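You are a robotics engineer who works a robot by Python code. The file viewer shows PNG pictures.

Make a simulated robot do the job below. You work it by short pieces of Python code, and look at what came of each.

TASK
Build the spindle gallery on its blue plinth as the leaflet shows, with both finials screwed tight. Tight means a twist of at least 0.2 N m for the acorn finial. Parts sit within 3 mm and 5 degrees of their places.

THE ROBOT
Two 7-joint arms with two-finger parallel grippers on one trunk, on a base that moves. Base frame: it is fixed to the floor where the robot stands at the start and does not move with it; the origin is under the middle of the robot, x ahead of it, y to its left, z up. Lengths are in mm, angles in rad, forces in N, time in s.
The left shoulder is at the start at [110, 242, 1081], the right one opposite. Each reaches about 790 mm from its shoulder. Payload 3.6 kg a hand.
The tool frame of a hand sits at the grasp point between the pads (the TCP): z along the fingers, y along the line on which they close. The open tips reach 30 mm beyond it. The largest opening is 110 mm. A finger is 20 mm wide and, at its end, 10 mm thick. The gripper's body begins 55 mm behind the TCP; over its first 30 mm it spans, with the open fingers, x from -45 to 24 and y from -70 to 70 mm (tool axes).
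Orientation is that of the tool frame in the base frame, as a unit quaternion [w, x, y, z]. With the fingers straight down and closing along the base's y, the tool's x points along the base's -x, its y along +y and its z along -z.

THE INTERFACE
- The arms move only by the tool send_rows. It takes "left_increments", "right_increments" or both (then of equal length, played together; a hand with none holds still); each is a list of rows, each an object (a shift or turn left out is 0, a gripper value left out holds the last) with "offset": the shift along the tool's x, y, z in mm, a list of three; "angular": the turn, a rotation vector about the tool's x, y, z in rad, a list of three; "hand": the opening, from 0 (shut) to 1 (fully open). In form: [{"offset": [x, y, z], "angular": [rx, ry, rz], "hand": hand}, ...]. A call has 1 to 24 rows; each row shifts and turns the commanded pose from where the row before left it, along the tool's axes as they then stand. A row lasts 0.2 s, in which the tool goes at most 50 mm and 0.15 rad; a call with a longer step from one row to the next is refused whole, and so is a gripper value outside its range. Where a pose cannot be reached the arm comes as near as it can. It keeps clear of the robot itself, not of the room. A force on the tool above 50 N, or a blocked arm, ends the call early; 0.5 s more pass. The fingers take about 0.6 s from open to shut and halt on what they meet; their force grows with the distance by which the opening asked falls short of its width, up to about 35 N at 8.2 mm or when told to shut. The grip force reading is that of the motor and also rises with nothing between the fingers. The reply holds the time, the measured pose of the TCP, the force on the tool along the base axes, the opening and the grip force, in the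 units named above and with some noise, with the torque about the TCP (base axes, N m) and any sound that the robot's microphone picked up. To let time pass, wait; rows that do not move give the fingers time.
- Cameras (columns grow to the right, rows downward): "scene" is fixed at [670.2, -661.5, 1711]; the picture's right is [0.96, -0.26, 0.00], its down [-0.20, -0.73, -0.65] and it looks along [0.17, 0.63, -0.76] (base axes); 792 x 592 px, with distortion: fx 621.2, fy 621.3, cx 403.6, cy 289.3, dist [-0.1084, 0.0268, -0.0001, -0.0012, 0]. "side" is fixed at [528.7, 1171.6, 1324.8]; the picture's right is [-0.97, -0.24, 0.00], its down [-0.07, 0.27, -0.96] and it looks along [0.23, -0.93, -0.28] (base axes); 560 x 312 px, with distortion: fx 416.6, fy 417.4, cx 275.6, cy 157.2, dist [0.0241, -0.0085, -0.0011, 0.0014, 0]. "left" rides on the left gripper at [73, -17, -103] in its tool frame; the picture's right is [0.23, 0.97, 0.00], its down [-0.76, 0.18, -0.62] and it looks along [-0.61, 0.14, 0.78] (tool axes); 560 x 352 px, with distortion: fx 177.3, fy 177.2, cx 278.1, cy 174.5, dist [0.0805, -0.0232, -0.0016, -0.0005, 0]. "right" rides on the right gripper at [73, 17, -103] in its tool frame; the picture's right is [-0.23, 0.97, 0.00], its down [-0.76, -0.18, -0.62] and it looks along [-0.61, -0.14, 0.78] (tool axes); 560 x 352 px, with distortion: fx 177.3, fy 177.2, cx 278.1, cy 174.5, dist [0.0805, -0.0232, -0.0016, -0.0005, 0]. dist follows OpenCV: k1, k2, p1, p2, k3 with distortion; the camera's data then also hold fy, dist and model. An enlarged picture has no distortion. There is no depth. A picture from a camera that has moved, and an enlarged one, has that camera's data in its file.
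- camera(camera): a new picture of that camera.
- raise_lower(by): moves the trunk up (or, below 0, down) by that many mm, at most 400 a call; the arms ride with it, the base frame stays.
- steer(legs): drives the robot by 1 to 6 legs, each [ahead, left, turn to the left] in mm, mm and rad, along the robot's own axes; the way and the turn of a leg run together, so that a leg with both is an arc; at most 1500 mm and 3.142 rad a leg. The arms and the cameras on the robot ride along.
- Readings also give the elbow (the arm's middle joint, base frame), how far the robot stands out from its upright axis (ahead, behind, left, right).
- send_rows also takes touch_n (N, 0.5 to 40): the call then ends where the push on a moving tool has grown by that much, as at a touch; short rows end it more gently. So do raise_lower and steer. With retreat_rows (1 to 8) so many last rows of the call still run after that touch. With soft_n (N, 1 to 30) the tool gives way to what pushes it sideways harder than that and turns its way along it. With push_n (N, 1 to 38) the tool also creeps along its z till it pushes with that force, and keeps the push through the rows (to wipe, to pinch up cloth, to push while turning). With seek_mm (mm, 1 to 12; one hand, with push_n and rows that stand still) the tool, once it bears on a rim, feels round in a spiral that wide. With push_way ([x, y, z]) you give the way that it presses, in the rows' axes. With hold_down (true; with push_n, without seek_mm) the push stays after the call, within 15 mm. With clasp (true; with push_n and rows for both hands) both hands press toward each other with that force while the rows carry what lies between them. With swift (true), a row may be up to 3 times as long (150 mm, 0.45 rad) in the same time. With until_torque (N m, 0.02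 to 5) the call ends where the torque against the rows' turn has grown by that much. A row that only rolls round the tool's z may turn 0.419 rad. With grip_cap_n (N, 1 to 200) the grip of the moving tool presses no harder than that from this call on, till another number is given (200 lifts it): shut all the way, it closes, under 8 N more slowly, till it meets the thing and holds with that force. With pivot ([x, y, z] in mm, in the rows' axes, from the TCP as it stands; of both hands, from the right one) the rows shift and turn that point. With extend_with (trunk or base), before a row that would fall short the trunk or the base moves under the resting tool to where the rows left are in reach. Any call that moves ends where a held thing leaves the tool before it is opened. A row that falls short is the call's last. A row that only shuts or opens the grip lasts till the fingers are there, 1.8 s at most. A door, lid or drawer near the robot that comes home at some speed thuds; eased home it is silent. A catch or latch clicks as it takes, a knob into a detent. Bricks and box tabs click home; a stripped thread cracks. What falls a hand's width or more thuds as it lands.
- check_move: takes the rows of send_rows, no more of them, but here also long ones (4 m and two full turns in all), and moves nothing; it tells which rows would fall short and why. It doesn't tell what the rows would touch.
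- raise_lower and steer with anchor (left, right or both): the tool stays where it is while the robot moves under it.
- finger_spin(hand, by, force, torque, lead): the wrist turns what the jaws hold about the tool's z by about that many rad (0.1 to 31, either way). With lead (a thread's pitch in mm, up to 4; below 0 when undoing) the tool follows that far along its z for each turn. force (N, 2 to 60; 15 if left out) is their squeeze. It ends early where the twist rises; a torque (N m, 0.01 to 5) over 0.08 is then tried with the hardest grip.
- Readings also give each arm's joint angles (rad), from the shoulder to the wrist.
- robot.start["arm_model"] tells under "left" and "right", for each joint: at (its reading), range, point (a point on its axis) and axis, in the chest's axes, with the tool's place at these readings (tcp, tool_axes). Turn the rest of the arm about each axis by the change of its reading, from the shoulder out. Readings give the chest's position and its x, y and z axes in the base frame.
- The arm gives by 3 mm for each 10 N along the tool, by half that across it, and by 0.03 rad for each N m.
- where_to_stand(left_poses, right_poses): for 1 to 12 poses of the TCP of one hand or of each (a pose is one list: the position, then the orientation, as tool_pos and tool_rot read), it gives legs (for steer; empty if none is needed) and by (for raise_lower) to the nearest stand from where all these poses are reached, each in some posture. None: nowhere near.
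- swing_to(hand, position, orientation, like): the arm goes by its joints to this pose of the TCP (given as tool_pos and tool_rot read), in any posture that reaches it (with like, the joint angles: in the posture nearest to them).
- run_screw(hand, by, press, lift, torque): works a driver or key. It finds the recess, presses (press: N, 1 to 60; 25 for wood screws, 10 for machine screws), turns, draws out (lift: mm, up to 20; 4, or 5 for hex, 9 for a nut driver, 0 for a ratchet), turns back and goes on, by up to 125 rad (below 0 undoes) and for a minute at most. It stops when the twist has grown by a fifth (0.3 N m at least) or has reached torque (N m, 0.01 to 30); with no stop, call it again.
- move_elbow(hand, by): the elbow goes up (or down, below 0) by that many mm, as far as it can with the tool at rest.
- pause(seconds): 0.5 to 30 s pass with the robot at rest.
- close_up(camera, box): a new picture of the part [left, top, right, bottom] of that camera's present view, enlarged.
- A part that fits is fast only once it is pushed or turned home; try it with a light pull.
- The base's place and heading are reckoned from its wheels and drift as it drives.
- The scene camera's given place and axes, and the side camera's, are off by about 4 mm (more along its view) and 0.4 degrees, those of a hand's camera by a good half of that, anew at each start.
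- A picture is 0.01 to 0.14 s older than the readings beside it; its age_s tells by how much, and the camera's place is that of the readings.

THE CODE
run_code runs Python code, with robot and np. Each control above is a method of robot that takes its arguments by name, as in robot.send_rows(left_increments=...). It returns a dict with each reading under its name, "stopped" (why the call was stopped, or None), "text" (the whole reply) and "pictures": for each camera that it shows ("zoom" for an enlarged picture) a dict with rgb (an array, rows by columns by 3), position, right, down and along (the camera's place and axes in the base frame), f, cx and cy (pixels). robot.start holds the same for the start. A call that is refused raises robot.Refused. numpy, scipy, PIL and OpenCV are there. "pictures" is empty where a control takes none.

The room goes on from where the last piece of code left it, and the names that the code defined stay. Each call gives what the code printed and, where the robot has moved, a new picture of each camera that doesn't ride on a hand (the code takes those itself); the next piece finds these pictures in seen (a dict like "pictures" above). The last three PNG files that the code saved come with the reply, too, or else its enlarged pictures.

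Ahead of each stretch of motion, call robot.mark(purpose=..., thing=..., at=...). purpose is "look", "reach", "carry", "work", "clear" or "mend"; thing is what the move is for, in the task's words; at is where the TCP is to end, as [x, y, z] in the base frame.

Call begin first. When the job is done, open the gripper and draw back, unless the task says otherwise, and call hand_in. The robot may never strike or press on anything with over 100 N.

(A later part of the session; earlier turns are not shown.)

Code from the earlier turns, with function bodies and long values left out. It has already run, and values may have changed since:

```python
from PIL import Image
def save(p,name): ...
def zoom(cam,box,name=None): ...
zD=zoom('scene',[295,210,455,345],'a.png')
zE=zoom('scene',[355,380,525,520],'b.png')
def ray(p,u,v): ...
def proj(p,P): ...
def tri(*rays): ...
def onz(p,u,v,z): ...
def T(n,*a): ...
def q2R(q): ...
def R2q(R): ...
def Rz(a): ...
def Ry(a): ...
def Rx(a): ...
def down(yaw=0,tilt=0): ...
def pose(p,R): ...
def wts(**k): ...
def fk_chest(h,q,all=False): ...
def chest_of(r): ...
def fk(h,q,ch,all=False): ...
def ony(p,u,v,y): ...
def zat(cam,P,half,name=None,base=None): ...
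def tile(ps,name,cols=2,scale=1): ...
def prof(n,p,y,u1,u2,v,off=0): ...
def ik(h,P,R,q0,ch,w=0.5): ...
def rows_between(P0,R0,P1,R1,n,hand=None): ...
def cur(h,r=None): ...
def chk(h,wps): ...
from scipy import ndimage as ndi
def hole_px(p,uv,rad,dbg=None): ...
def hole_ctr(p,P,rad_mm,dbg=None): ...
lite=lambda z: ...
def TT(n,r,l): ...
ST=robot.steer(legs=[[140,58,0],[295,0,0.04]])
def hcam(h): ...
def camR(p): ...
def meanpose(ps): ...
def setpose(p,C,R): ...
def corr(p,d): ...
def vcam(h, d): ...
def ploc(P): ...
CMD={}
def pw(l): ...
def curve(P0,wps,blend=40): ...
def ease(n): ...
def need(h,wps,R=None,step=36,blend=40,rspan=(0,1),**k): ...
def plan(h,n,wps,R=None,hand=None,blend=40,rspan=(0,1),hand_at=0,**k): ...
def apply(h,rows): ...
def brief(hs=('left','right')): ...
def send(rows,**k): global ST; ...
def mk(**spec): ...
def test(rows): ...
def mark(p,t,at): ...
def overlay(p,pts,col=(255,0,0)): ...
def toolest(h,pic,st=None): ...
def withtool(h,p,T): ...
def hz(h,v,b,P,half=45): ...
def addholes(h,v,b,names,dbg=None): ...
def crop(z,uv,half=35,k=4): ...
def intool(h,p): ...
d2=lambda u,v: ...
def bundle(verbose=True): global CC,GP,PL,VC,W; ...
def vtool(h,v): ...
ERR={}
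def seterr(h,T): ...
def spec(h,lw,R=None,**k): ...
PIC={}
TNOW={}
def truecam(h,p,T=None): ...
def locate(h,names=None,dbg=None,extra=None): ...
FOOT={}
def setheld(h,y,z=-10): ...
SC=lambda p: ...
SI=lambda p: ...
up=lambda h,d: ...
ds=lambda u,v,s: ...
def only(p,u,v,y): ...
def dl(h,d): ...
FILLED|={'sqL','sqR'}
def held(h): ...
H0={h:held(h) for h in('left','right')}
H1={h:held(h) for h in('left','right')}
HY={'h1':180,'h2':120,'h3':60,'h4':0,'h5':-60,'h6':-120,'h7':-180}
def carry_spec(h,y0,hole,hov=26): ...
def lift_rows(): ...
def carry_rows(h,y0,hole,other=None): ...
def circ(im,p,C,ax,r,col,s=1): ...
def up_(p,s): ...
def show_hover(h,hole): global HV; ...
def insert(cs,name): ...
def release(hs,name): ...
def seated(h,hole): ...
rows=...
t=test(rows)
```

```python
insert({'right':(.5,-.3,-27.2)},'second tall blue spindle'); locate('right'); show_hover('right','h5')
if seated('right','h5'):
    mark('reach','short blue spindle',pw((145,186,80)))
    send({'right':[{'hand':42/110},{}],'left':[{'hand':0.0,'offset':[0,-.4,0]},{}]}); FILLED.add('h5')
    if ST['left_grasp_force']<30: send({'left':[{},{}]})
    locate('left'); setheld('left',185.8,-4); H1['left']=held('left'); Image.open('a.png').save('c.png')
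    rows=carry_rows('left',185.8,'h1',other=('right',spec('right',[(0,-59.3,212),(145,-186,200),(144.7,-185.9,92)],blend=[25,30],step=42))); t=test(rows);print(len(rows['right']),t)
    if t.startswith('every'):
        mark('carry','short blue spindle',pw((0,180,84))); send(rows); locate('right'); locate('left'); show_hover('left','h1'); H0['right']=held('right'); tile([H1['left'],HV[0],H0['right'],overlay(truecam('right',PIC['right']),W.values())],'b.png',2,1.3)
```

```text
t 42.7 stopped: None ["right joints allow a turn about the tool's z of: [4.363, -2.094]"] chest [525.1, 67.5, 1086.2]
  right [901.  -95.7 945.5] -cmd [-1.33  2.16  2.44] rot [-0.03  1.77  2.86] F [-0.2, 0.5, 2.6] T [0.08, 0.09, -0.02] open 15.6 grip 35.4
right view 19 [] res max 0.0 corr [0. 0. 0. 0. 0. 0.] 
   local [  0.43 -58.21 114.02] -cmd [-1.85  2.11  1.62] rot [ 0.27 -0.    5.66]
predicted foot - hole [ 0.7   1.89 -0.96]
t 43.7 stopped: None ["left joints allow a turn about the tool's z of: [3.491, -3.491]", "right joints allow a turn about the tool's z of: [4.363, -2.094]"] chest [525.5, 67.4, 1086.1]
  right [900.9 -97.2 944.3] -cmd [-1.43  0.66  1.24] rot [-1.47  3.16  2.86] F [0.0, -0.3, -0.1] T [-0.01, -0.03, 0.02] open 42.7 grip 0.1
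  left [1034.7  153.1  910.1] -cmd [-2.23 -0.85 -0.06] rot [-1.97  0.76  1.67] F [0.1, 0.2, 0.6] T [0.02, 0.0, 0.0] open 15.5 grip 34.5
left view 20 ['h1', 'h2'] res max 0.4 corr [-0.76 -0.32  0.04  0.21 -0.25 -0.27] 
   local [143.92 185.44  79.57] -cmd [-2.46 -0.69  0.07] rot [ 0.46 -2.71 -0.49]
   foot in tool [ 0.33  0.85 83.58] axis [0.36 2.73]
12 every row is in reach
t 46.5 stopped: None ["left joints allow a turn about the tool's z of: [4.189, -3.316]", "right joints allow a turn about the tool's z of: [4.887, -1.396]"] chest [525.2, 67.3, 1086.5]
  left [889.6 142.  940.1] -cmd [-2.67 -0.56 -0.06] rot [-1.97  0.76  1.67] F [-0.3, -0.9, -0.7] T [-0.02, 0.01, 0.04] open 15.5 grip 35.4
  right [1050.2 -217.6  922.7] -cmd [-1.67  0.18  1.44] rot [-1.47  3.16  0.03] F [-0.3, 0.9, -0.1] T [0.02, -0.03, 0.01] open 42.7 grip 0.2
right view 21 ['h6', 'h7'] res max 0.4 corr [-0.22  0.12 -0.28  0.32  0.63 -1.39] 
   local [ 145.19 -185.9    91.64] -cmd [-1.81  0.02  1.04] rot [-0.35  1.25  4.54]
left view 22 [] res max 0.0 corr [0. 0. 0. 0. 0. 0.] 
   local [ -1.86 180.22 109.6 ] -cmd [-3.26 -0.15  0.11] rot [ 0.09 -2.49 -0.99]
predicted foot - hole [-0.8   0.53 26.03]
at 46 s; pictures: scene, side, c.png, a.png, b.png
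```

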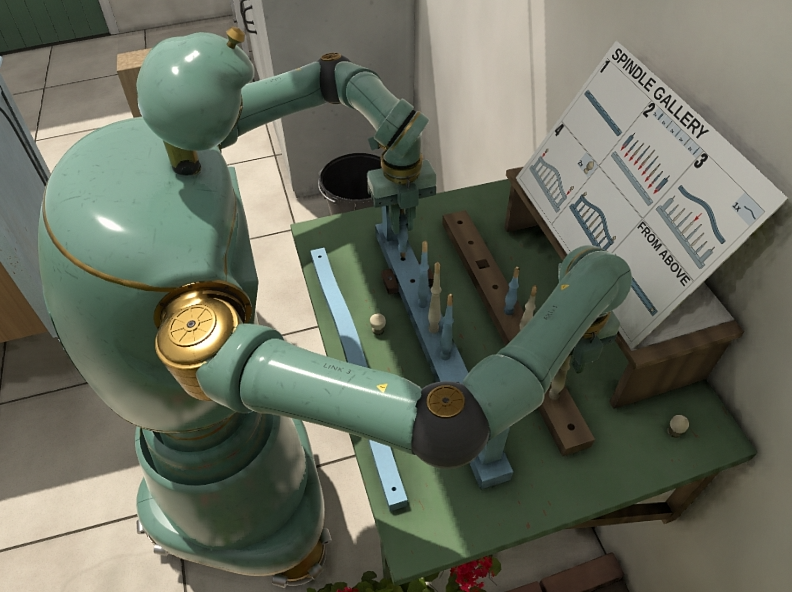

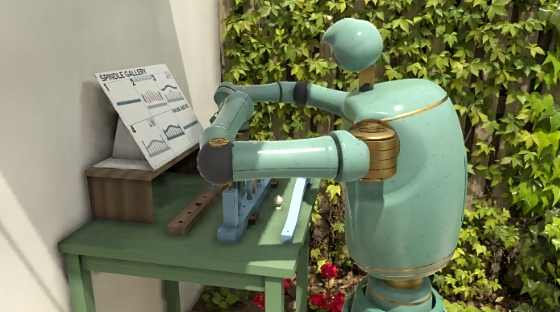

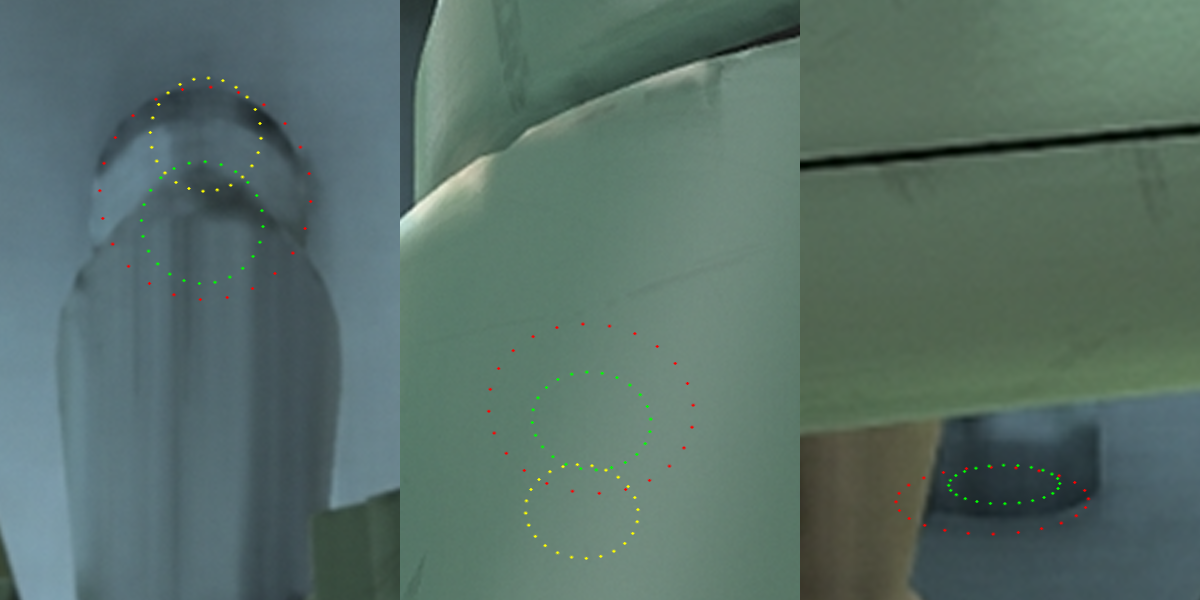

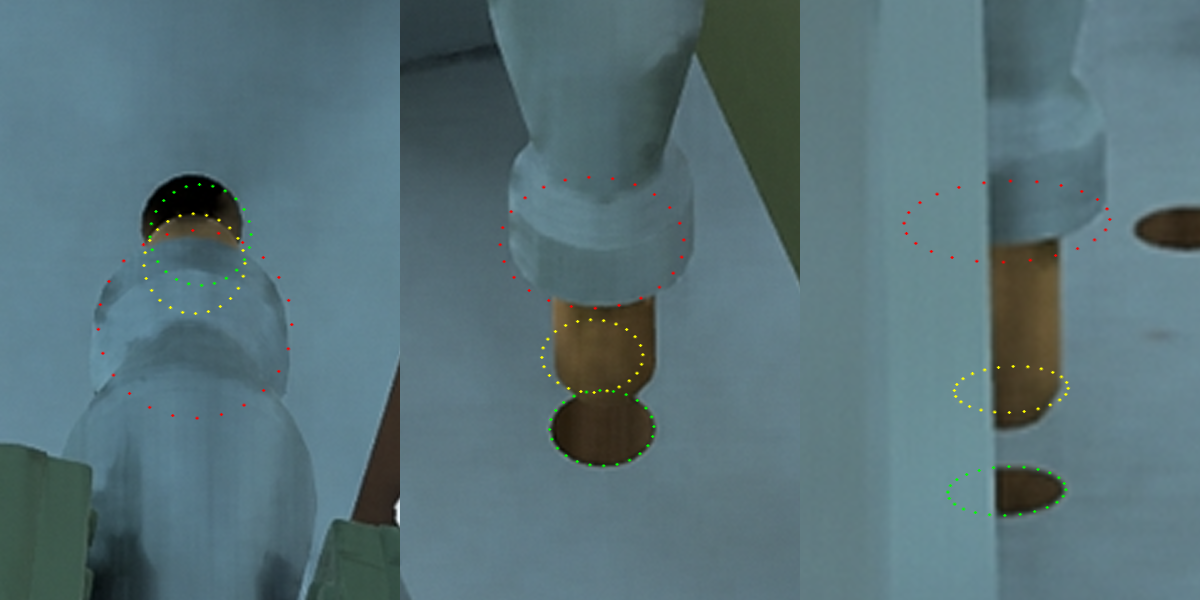

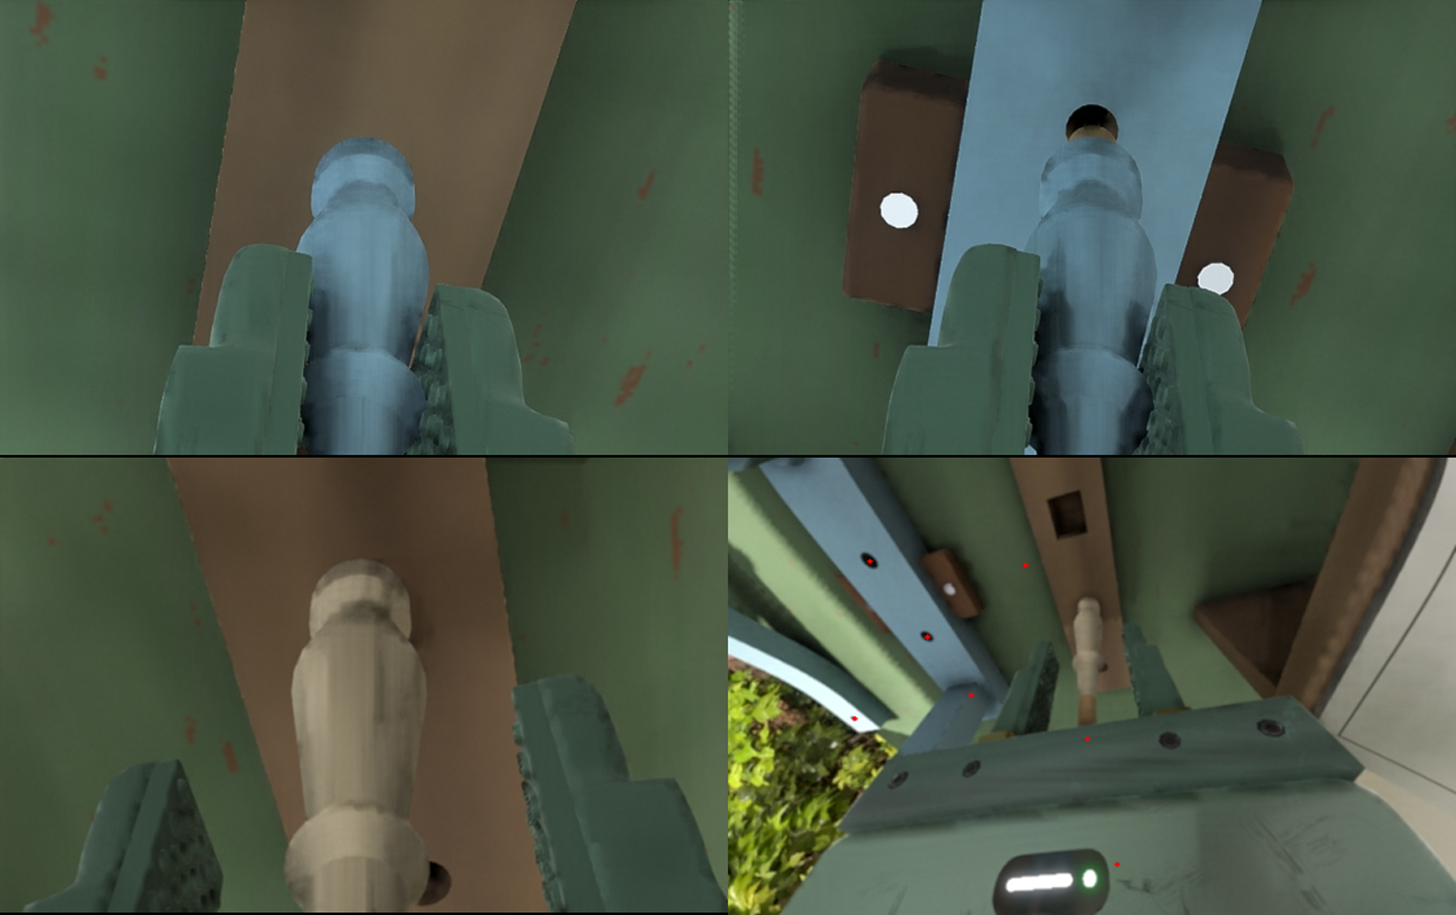

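```python
insert({'left':(-.1,.5,-28.5)},'short blue spindle'); locate('left'); show_hover('left','h1'); Image.open('a.png').save('c.png')
if ST['stopped'] is None and ST['left_force'][2]<7:
    mark('reach','cream spindle',pw((145,-186,92)))
    send({'left':[{'hand':42/110},{}],'right':[{'hand':0.0,'offset':[0,-.3,0]},{}]}); FILLED.add('h1')
    if ST['right_grasp_force']<30: send({'right':[{},{}]})
    locate('right'); setheld('right',-185.9,-4); H1['right']=held('right')
    rows=carry_rows('right',-185.9,'h6',other=('left',spec('left',[(-1,180,185),(-90,290,210)],blend=[25],step=42))); t=test(rows);print(len(rows['right']),t)
    if t.startswith('every'):
        mark('carry','cream spindle',pw((0,-120,96))); send(rows); locate('right'); show_hover('right','h6'); locate('left'); tile([H1['right'],HV[0],overlay(truecam('left',PIC['left']),W.values())],'b.png',2,1.3)
```

```text
t 48.1 stopped: None ["left joints allow a turn about the tool's z of: [4.014, -3.316]"] chest [527.2, 67.5, 1085.9]
  left [889.9 143.2 913.9] -cmd [-2.25  0.15  2.24] rot [-0.47 -3.46 -1.16] F [0.2, -1.2, 3.0] T [-0.05, -0.03, 0.01] open 15.5 grip 35.0
left view 23 [] res max 0.0 corr [0. 0. 0. 0. 0. 0.] 
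   local [ -0.67 180.51  83.25] -cmd [-1.97 -0.3   2.25] rot [ 1.17 -5.47 -1.96]
predicted foot - hole [ 0.64  0.9  -0.32]
t 49.0 stopped: None ["left joints allow a turn about the tool's z of: [4.014, -3.316]", "right joints allow a turn about the tool's z of: [4.887, -1.396]"] chest [527.6, 67.6, 1085.7]
  left [890.8 143.  912.4] -cmd [-1.35 -0.05  0.74] rot [-3.36 -0.68  1.66] F [0.0, -0.1, 0.3] T [0.0, 0.02, 0.02] open 41.6 grip 0.2
  right [1049.8 -217.1  922.7] -cmd [-1.77  0.69  1.44] rot [-0.09  4.6   0.03] F [0.1, -0.1, -0.2] T [0.01, 0.02, -0.01] open 15.4 grip 35.0
right view 24 ['h6', 'h7'] res max 0.3 corr [-0.36 -0.02 -0.2   0.34  0.45 -1.56] 
   local [ 144.69 -185.56   91.57] -cmd [-2.02  0.35  0.97] rot [0.27 2.92 4.97]
   foot in tool [-0.37  0.58 95.57] axis [ 0.39 -2.91]
12 every row is in reach
t 51.8 stopped: None ["left joints allow a turn about the tool's z of: [3.84, -2.967]", "right joints allow a turn about the tool's z of: [4.538, -1.92]"] chest [526.4, 67.5, 1085.9]
  right [ 902.2 -156.9  951.5] -cmd [-1.94  0.63  0.24] rot [-0.09  4.6   0.03] F [0.1, 0.9, -0.6] T [-0.01, 0.03, -0.05] open 15.4 grip 34.6
  left [ 795.2  250.1 1039.9] -cmd [-3.19  1.09 -0.26] rot [-3.31 -3.51  3.1 ] F [-0.2, 0.5, 1.1] T [0.0, -0.03, -0.04] open 41.6 grip 0.1
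right view 25 [] res max 0.0 corr [0. 0. 0. 0. 0. 0.] 
   local [  -0.82 -119.23  120.53] -cmd [-2.55  0.76 -0.07] rot [1.   2.55 3.79]
predicted foot - hole [-0.48  0.5  24.96]
left view 26 [] res max 0.0 corr [0. 0. 0. 0. 0. 0.] 
   local [-90.89 290.81 210.02] -cmd [-2.62  0.47  0.52] rot [-1.92 -5.28  0.4 ]
at 52 s; pictures: scene, side, c.png, a.png, b.png
```

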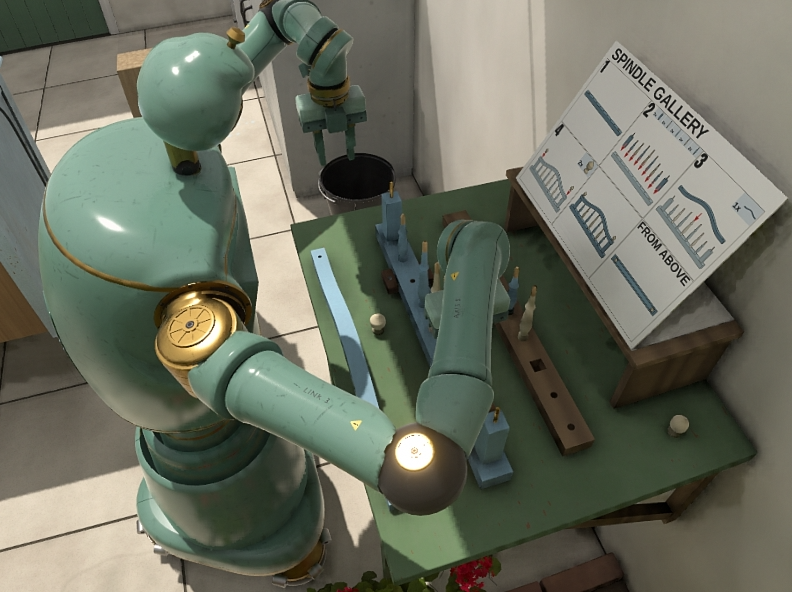

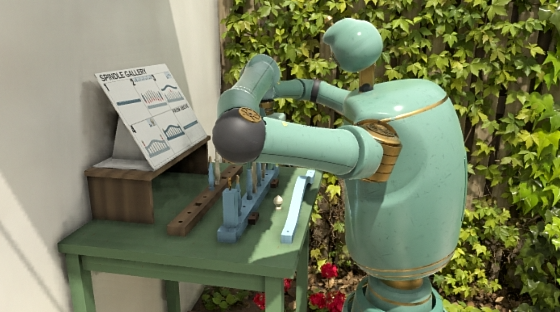

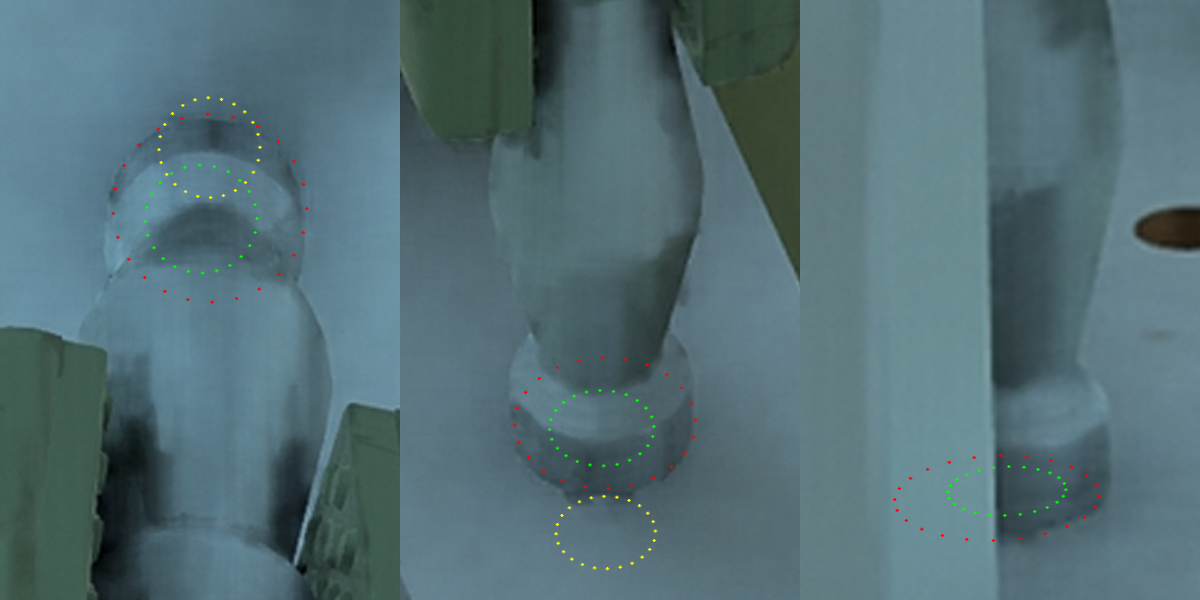

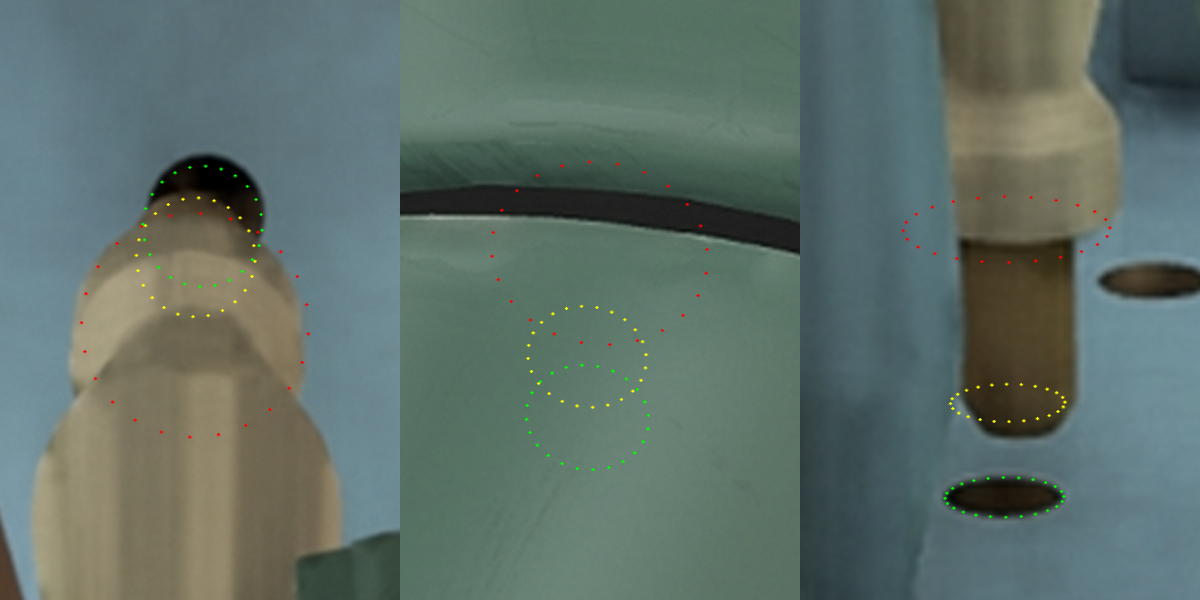

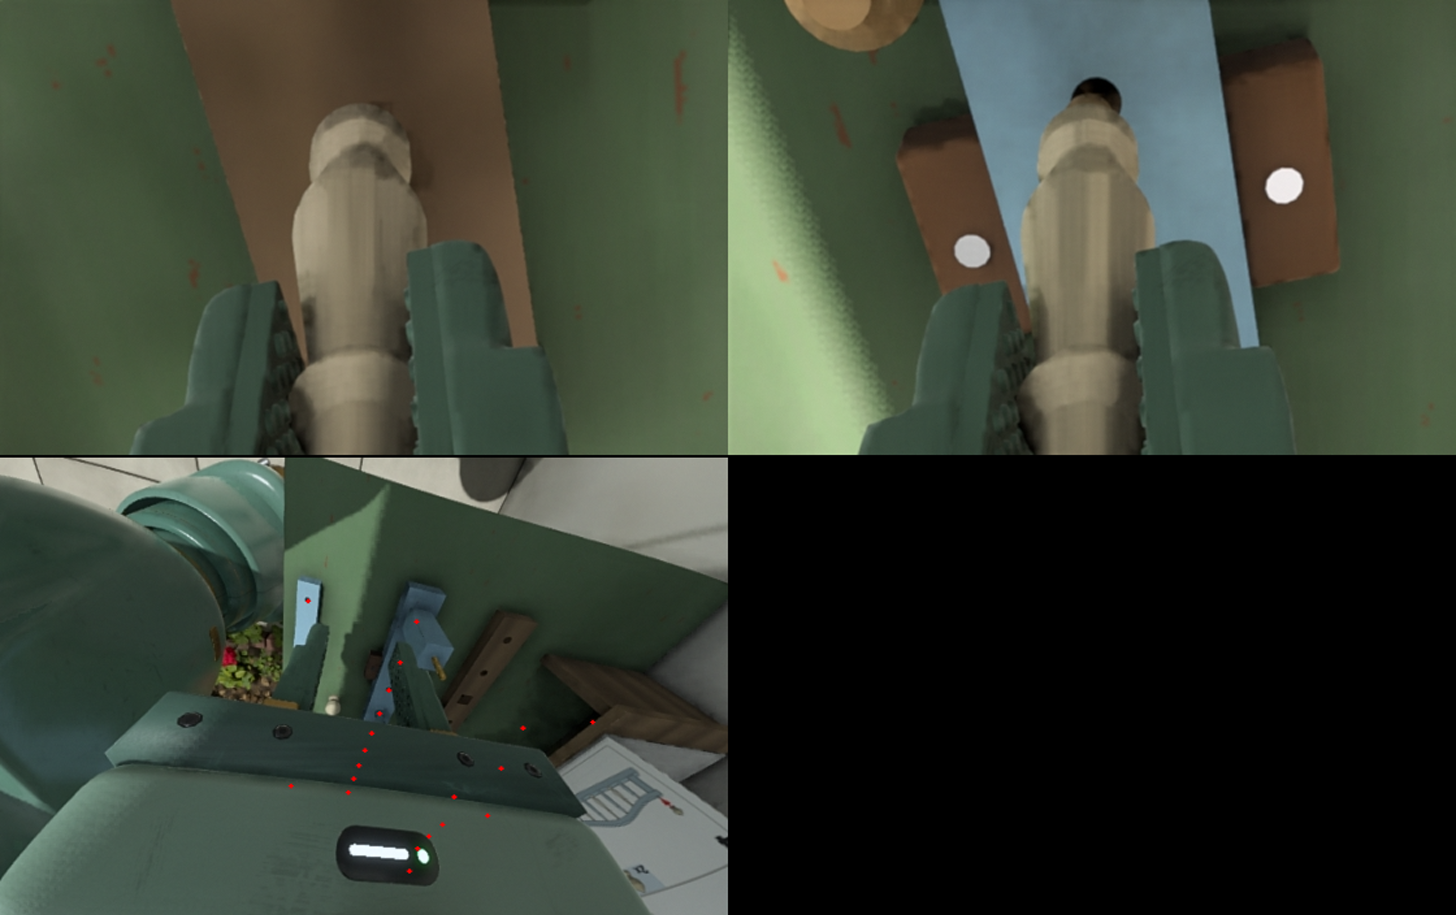

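```python
insert({'right':(1.2,0,-27.6)},'cream spindle'); locate('right'); show_hover('right','h6'); Image.open('a.png').save('c.png')
def fetch(h,y0,zg,hole,name,ztop):
    p=ploc(CMD[h][0]+ERR[h][0])
    rows=mk(**{h:spec(h,[(p[0],p[1],ztop),(145,y0,ztop-5),(144.5,y0,zg)],blend=[22,28],step=42)}); t=test(rows); print(t)
    if not t.startswith('every'): return
    mark('reach',name,pw((145,y0,zg))); send(rows); locate(h); H0[h]=held(h); e=ploc(TNOW[h][0])-[144.7,y0,zg]
    if np.abs(e).max()>2.5 or ST['stopped']: print('off',e); return
    send({h:[{'hand':0.0},{}]}); locate(h); setheld(h,y0,-4); H1[h]=held(h)
    rows=carry_rows(h,y0,hole); t=test(rows); print(t)
    if not t.startswith('every') or not 14<ST[h+'_opening']<18: return
    mark('carry',name,pw((0,HY[hole],zg+4))); send(rows); locate(h); show_hover(h,hole); tile([H0[h],H1[h],HV[0]],'b.png',3)
if ST['stopped'] is None and ST['right_force'][2]<7:
    release(['right'],'cream spindle'); FILLED.add('h6')
    fetch('right',-62,92,'h2','second cream spindle',196)
```

```text
t 53.4 stopped: None ["right joints allow a turn about the tool's z of: [4.538, -1.92]"] chest [526.1, 67.5, 1086.0]
  right [ 902.8 -156.   925.4] -cmd [-2.54  1.49  1.74] rot [-0.03  1.77  0.03] F [-1.6, 0.5, 2.9] T [-0.02, 0.11, -0.01] open 15.4 grip 35.0
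right view 27 [] res max 0.0 corr [0. 0. 0. 0. 0. 0.] 
   local [   0.08 -119.28   94.58] -cmd [-2.84  0.7   1.58] rot [-0.55  0.29  4.01]
predicted foot - hole [ 0.64  0.3  -0.98]
t 54.0 stopped: None ["right joints allow a turn about the tool's z of: [4.538, -1.92]"] chest [526.4, 67.4, 1085.9]
  right [ 904.8 -158.   922.9] -cmd [-0.54 -0.51 -0.76] rot [-0.03  1.77  0.03] F [-0.3, 0.2, -0.4] T [-0.02, 0.0, 0.0] open 42.6 grip 0.0
every row is in reach
t 56.8 stopped: None ["right joints allow a turn about the tool's z of: [4.712, -1.745]"] chest [526.5, 67.5, 1085.9]
  right [1046.3  -93.3  922.7] -cmd [-0.59  0.68  1.44] rot [-0.02  1.77 -2.79] F [0.4, -0.2, 0.8] T [-0.02, -0.01, 0.05] open 42.6 grip 0.1
right view 28 [] res max 0.0 corr [0. 0. 0. 0. 0. 0.] 
   local [145.62 -62.02  91.8 ] -cmd [-1.18  0.02  1.2 ] rot [-0.36 -0.62  1.65]
t 57.6 stopped: None ["right joints allow a turn about the tool's z of: [4.712, -1.745]"] chest [526.5, 67.5, 1085.9]
  right [1046.3  -93.   923.2] -cmd [-0.59  0.98  1.94] rot [-0.08  4.6  -2.79] F [0.7, 0.3, 0.1] T [-0.03, 0.01, 0.0] open 15.3 grip 34.6
right view 29 ['h7'] res max 0.1 corr [-0.2  -0.23 -0.4   0.86 -0.7  -0.03] 
   local [145.42 -61.92  92.66] -cmd [-1.38  0.12  2.06] rot [-1.05  2.1   1.84]
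   foot in tool [ 0.01 -0.21 96.66] axis [-0.97 -2.14]
every row is in reach
t 60.9 stopped: None ["right joints allow a turn about the tool's z of: [4.189, -2.269]"] chest [526.0, 67.6, 1084.7]
  right [893.6  82.7 952.5] -cmd [-1.38  0.41  1.24] rot [-0.08  4.6  -2.79] F [-0.2, 0.4, 0.3] T [0.0, -0.02, 0.01] open 15.3 grip 34.8
right view 30 [] res max 0.0 corr [0. 0. 0. 0. 0. 0.] 
   local [  0.51 120.73 120.97] -cmd [-1.32  0.77  0.37] rot [-1.06  2.12  2.81]
predicted foot - hole [ 0.09  0.64 24.31]
at 61 s; pictures: scene, side, c.png, a.png, b.png
```

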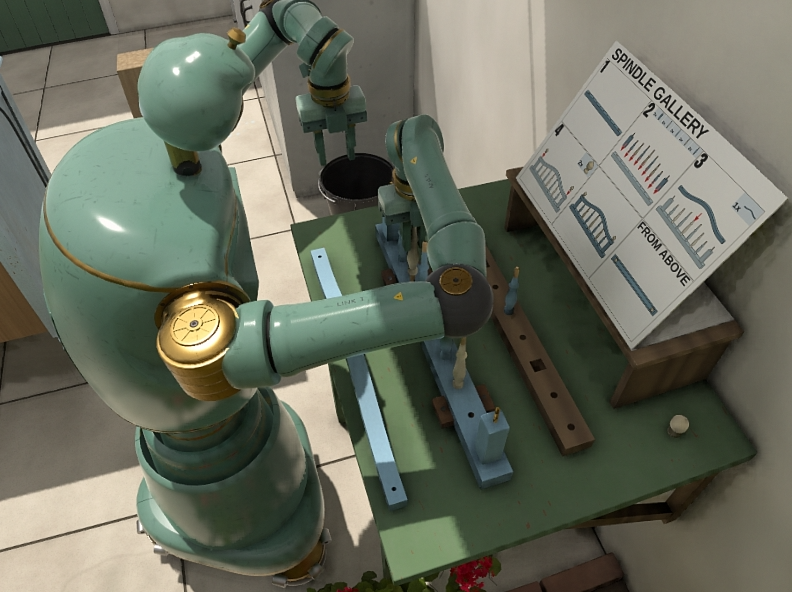

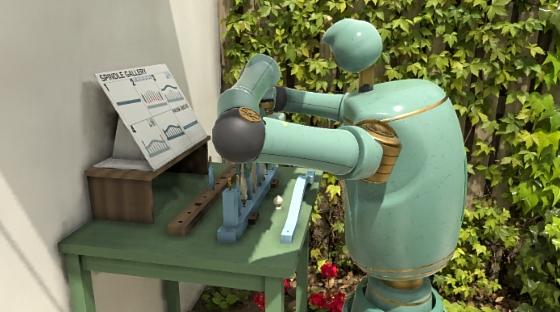

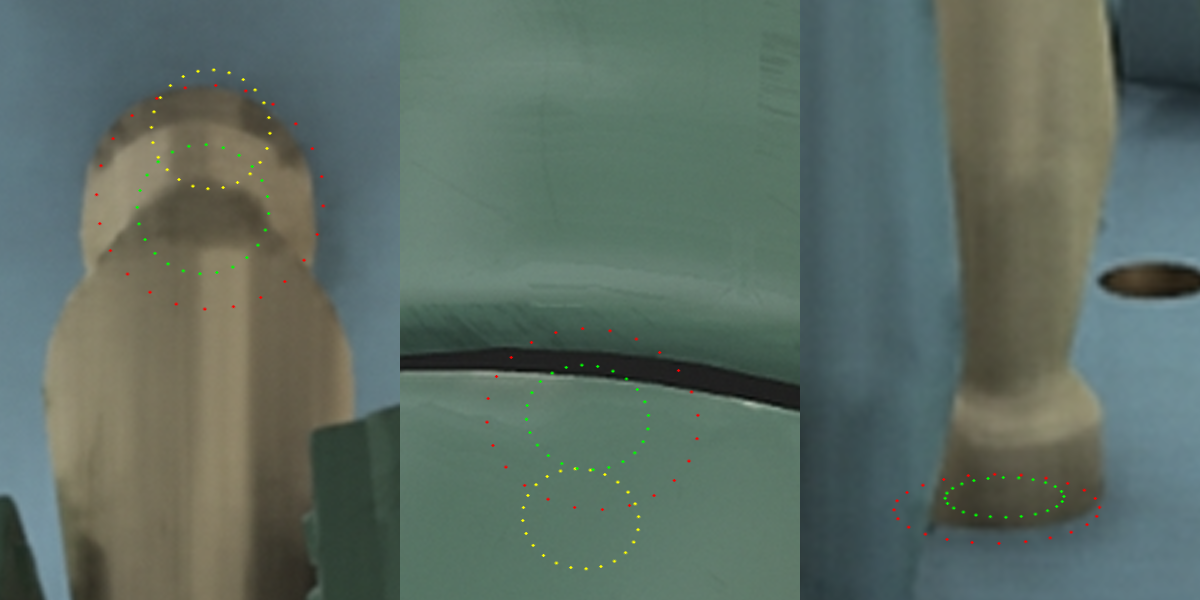

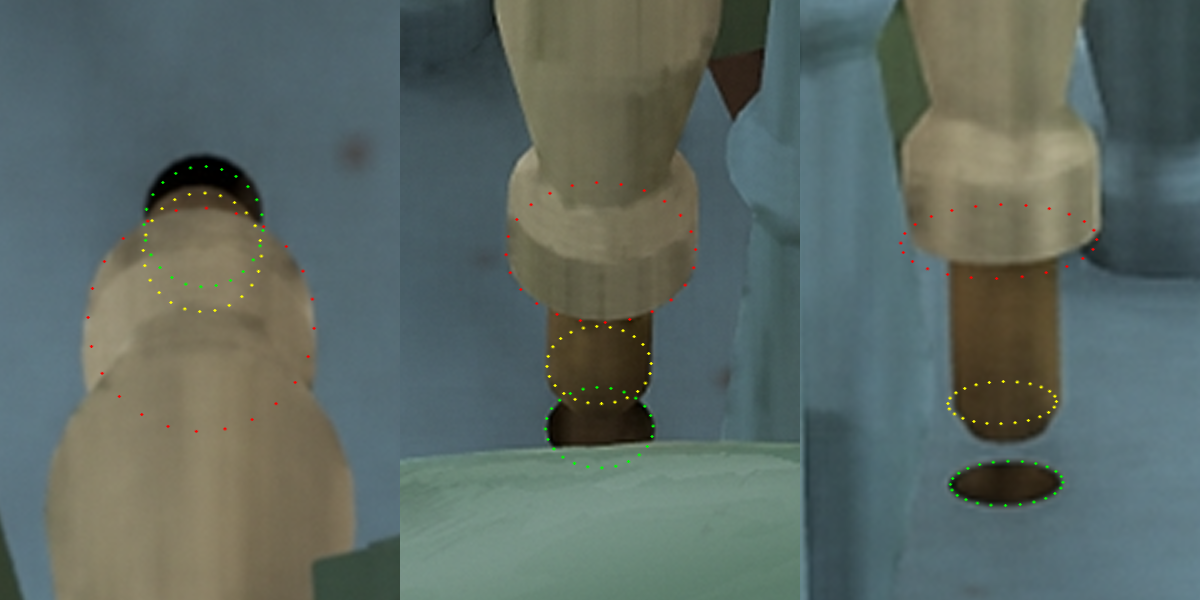

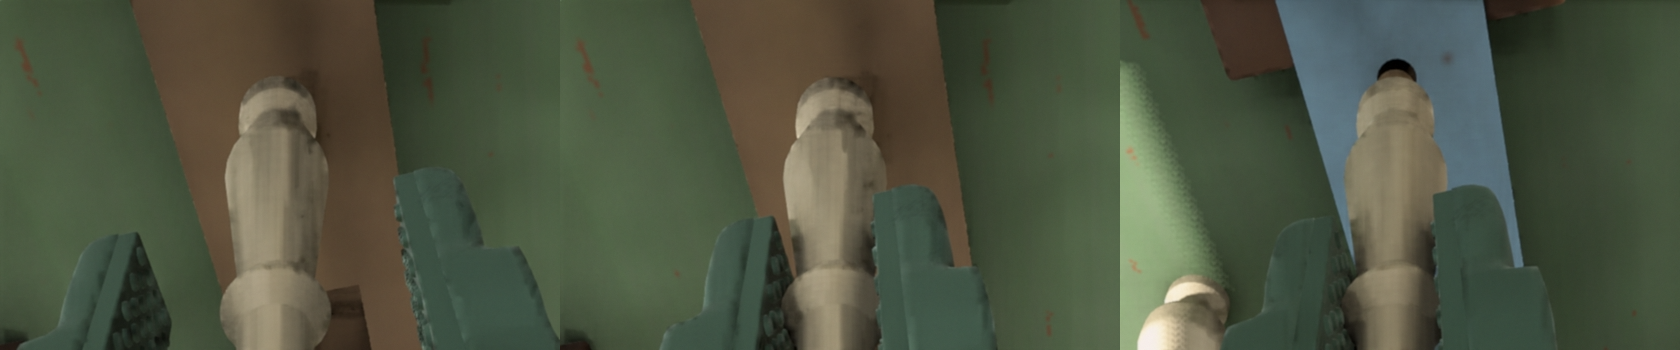

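```python
insert({'right':(0,0,-26.6)},'second cream spindle'); locate('right'); show_hover('right','h2'); Image.open('a.png').save('c.png')
if ST['stopped'] is None and ST['right_force'][2]<7:
    release(['right'],'second cream spindle'); FILLED.add('h2')
    fetch('right',-.15,80,'h7','second short blue spindle',196)
```

```text
t 62.4 stopped: None ["right joints allow a turn about the tool's z of: [4.014, -2.443]"] chest [526.2, 67.5, 1084.7]
  right [894.3  82.3 926.3] -cmd [-0.68  0.01  1.64] rot [-0.08  4.6  -2.79] F [0.1, -0.2, 0.0] T [0.0, 0.03, -0.01] open 15.3 grip 35.0
right view 31 [] res max 0.0 corr [0. 0. 0. 0. 0. 0.] 
   local [  0.61 120.84  94.93] -cmd [-1.23  0.88  0.93] rot [-1.58  3.33  1.73]
predicted foot - hole [ 0.07  0.7  -1.73]
t 62.9 stopped: None ["right joints allow a turn about the tool's z of: [4.014, -2.443]"] chest [526.2, 67.6, 1084.7]
  right [894.8  83.4 927.1] -cmd [-0.18  1.11  2.44] rot [-1.53  5.98 -2.8 ] F [-0.2, 0.7, -0.1] T [-0.01, 0.02, -0.01] open 42.7 grip 0.0
every row is in reach
t 65.7 stopped: None ["right joints allow a turn about the tool's z of: [4.538, -1.745]"] chest [527.7, 67.2, 1086.7]
  right [1042.9  -31.6  910.1] -cmd [-1.61  0.57  0.84] rot [-1.53  5.98 -2.8 ] F [-0.2, -0.5, 0.1] T [0.03, 0.03, 0.01] open 42.7 grip 0.1
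right view 32 [] res max 0.0 corr [0. 0. 0. 0. 0. 0.] 
   local [144.66   0.54  78.88] -cmd [-2.17  0.69  0.28] rot [-2.32  3.84  1.85]
t 66.4 stopped: None ["right joints allow a turn about the tool's z of: [4.538, -1.745]"] chest [527.7, 67.2, 1086.7]
  right [1042.9  -31.3  910.2] -cmd [-1.61  0.87  0.94] rot [-1.53  5.98 -2.8 ] F [-0.8, 0.6, 0.7] T [0.01, -0.02, 0.02] open 15.5 grip 35.5
right view 33 [] res max 0.0 corr [0. 0. 0. 0. 0. 0.] 
   local [144.68   0.85  78.97] -cmd [-2.16  1.01  0.37] rot [-2.2   4.14  1.79]
   foot in tool [-0.83  0.67 82.97] axis [-2.04 -4.23]
every row is in reach
t 69.7 stopped: None ["right joints allow a turn about the tool's z of: [4.712, -1.745]"] chest [527.9, 67.1, 1086.2]
  right [ 905.1 -217.2  940.9] -cmd [-1.45  0.28  1.64] rot [1.42 0.39 0.03] F [-0.3, 0.4, -0.4] T [-0.04, 0.0, -0.01] open 15.5 grip 35.2
right view 34 [] res max 0.0 corr [0. 0. 0. 0. 0. 0.] 
   local [   0.78 -179.93  109.39] -cmd [-1.02  0.12  0.79] rot [ 1.39 -1.21  4.15]
predicted foot - hole [ 1.56 -0.64 26.41]
at 70 s; pictures: scene, side, c.png, a.png, b.png
```

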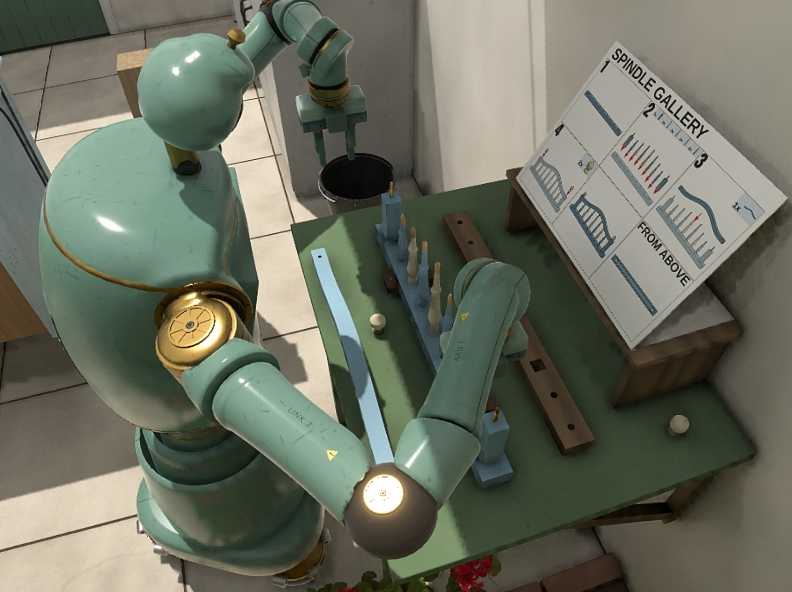

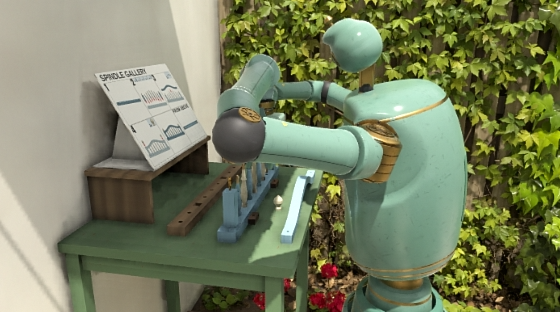

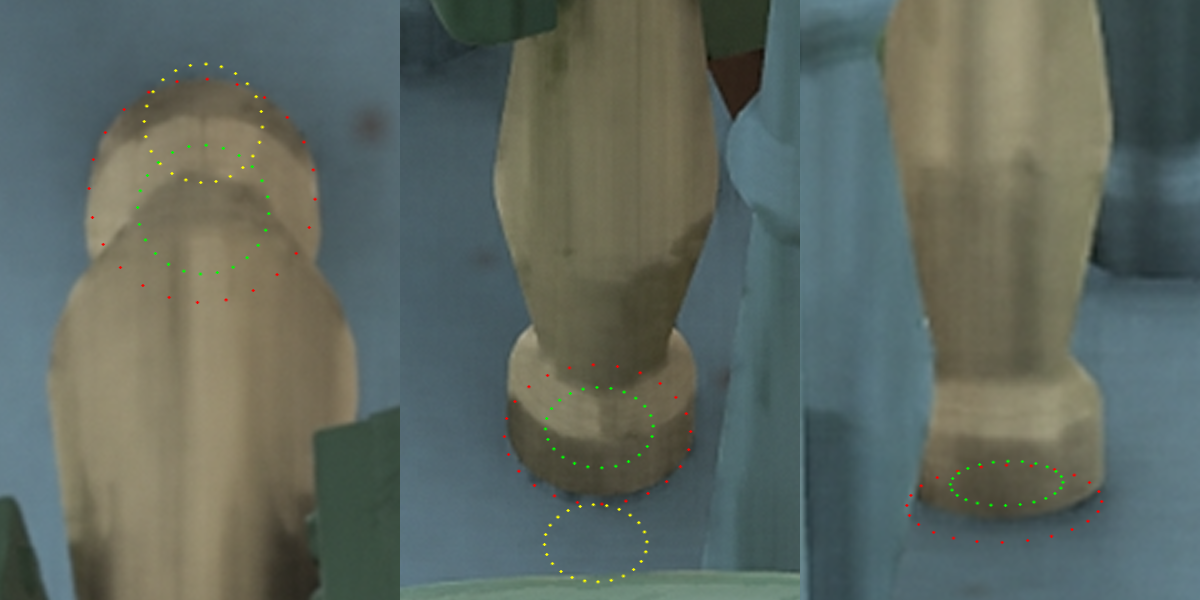

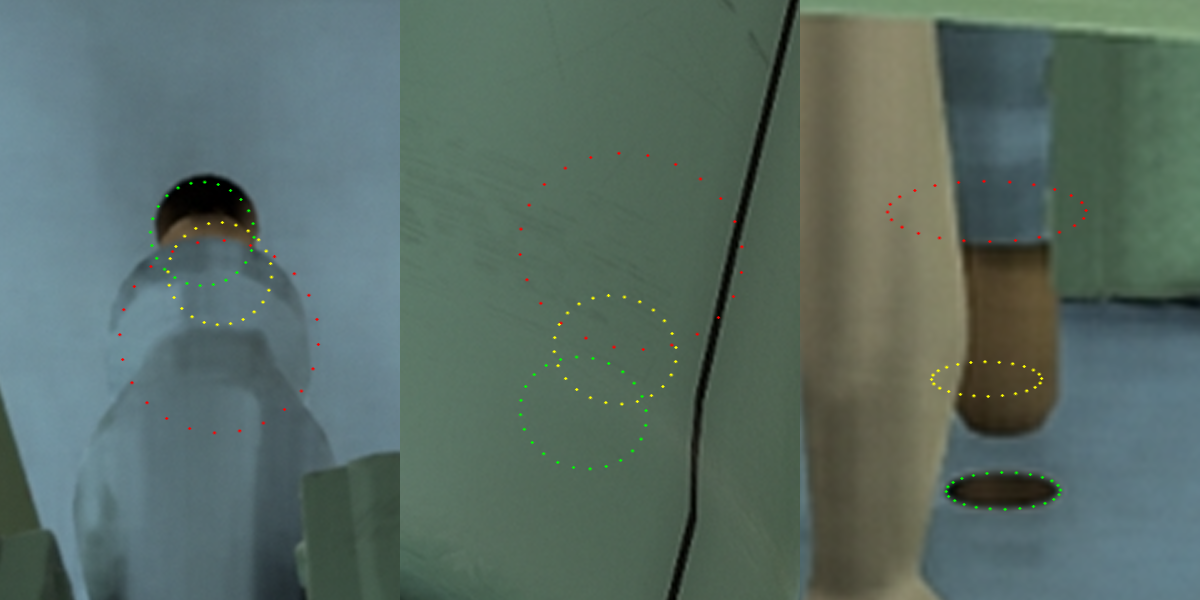

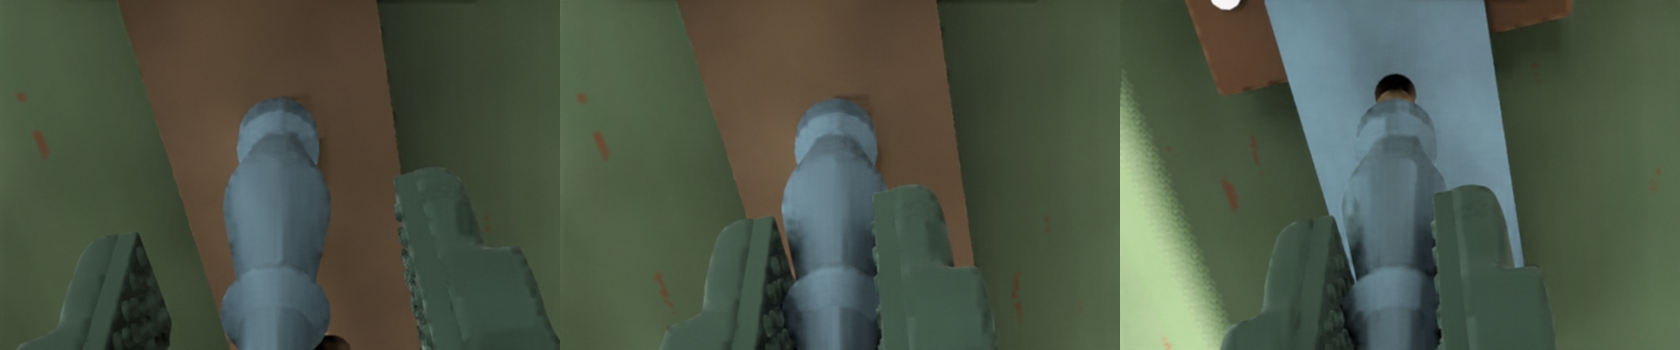

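```python
insert({'right':(.1,.6,-27.7)},'second short blue spindle'); locate('right'); show_hover('right','h7')
if ST['stopped'] is None and ST['right_force'][2]<7:
    release(['right'],'second short blue spindle'); FILLED.add('h7')
def onx(p,u,v,x):
    o,d=ray(p,u,v); o=ploc(o); d=Rz(PL[3]/1000).T@d; return o+d*(x-o[0])/d[0]
zl=lambda p,u,v,z:ploc(onz(p,u,v,PL[2]+z))
print('rail ends',zl(SC(zD),117,177,-6.1),zl(SC(zD),177,164,-6.1),zl(SC(zE),185,521,-6.1),zl(SC(zE),260,497,-6.1),'bottom',only(SC(zE),186,545,-278))
z=SC(zoom('scene',[280,235,420,400])); RZ=z; im=np.asarray(z['rgb']).astype(int)
for v in range(40,588,25):
    row=im[v]; m=(row[:,2]>row[:,0]*1.15)&(row[:,2]>row[:,1])&(row[:,2]>120); lab,n=ndi.label(m)
    for s in ndi.find_objects(lab):
        if s[0].stop-s[0].start>15: print(v,s[0],onx(z,s[0].stop-.5,v,-152.6+13)); break
save(z,'b.png')
RR=down(PL[3]/1000-np.pi/2)
rows=mk(left=spec('left',[(-152.6,-8.4,150),(-152.6,-8.4,50)],hand=52,blend=[60],step=42),right=spec('right',[(0,-179.5,185),(130,-280,185)],hand=56,blend=[22],step=42)); print(test(rows))
```

```text
t 71.3 stopped: None ["right joints allow a turn about the tool's z of: [4.712, -1.745]"] chest [527.5, 67.2, 1086.3]
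  right [ 905.  -215.8  913.9] -cmd [-1.63  1.08  2.34] rot [-1.35 -2.5   0.03] F [0.4, 0.2, 1.9] T [-0.07, -0.06, 0.0] open 15.5 grip 35.2
right view 35 [] res max 0.0 corr [0. 0. 0. 0. 0. 0.] 
   local [  -0.64 -178.83   82.77] -cmd [-2.56  0.56  1.87] rot [-0.63 -3.51  3.37]
predicted foot - hole [ 0.32  0.29 -0.2 ]
t 71.8 stopped: None ["right joints allow a turn about the tool's z of: [4.712, -1.745]"] chest [527.7, 68.3, 1084.7]
  right [ 905.  -215.1  910.7] -cmd [-1.63  1.78 -0.86] rot [-1.35 -2.5   2.86] F [0.4, -0.4, -0.6] T [0.02, 0.0, -0.01] open 42.3 grip 0.0
rail ends [-166.08  263.14   -6.1 ] [-138.02  263.02   -6.1 ] [-166.48 -280.74   -6.1 ] [-138.58 -280.52   -6.1 ] bottom [-165.83 -278.    -35.66]
65 slice(259, 312, None) [-139.6   240.68    0.04]
90 slice(267, 321, None) [-139.6   217.3     3.37]
115 slice(274, 329, None) [-139.6   198.48    2.6 ]
140 slice(282, 337, None) [-139.6   180.01    1.84]
165 slice(291, 346, None) [-139.6   158.19    5.05]
190 slice(300, 357, None) [-139.6   129.97   15.83]
215 slice(310, 369, None) [-139.6    99.71   29.81]
240 slice(320, 380, None) [-139.6    74.04   39.58]
265 slice(329, 391, None) [-139.6    49.42   48.94]
290 slice(339, 401, None) [-139.6    28.56   54.6 ]
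315 slice(348, 410, None) [-139.6    11.02   56.81]
340 slice(356, 419, None) [-139.6    -6.1    58.97]
365 slice(395, 427, None) [-139.6   -20.33   57.87]
390 slice(372, 412, None) [-139.6    26.69  -23.93]
415 slice(380, 404, None) [-139.6    59.51  -90.07]
440 slice(387, 407, None) [-139.6    58.65 -112.3 ]
515 slice(453, 473, None) [-139.6   -97.06   45.4 ]
540 slice(450, 479, None) [-139.6  -105.86   38.17]
565 slice(438, 486, None) [-139.6  -116.68   34.12]
every row is in reach
at 72 s; pictures: scene, side, a.png, b.png
```

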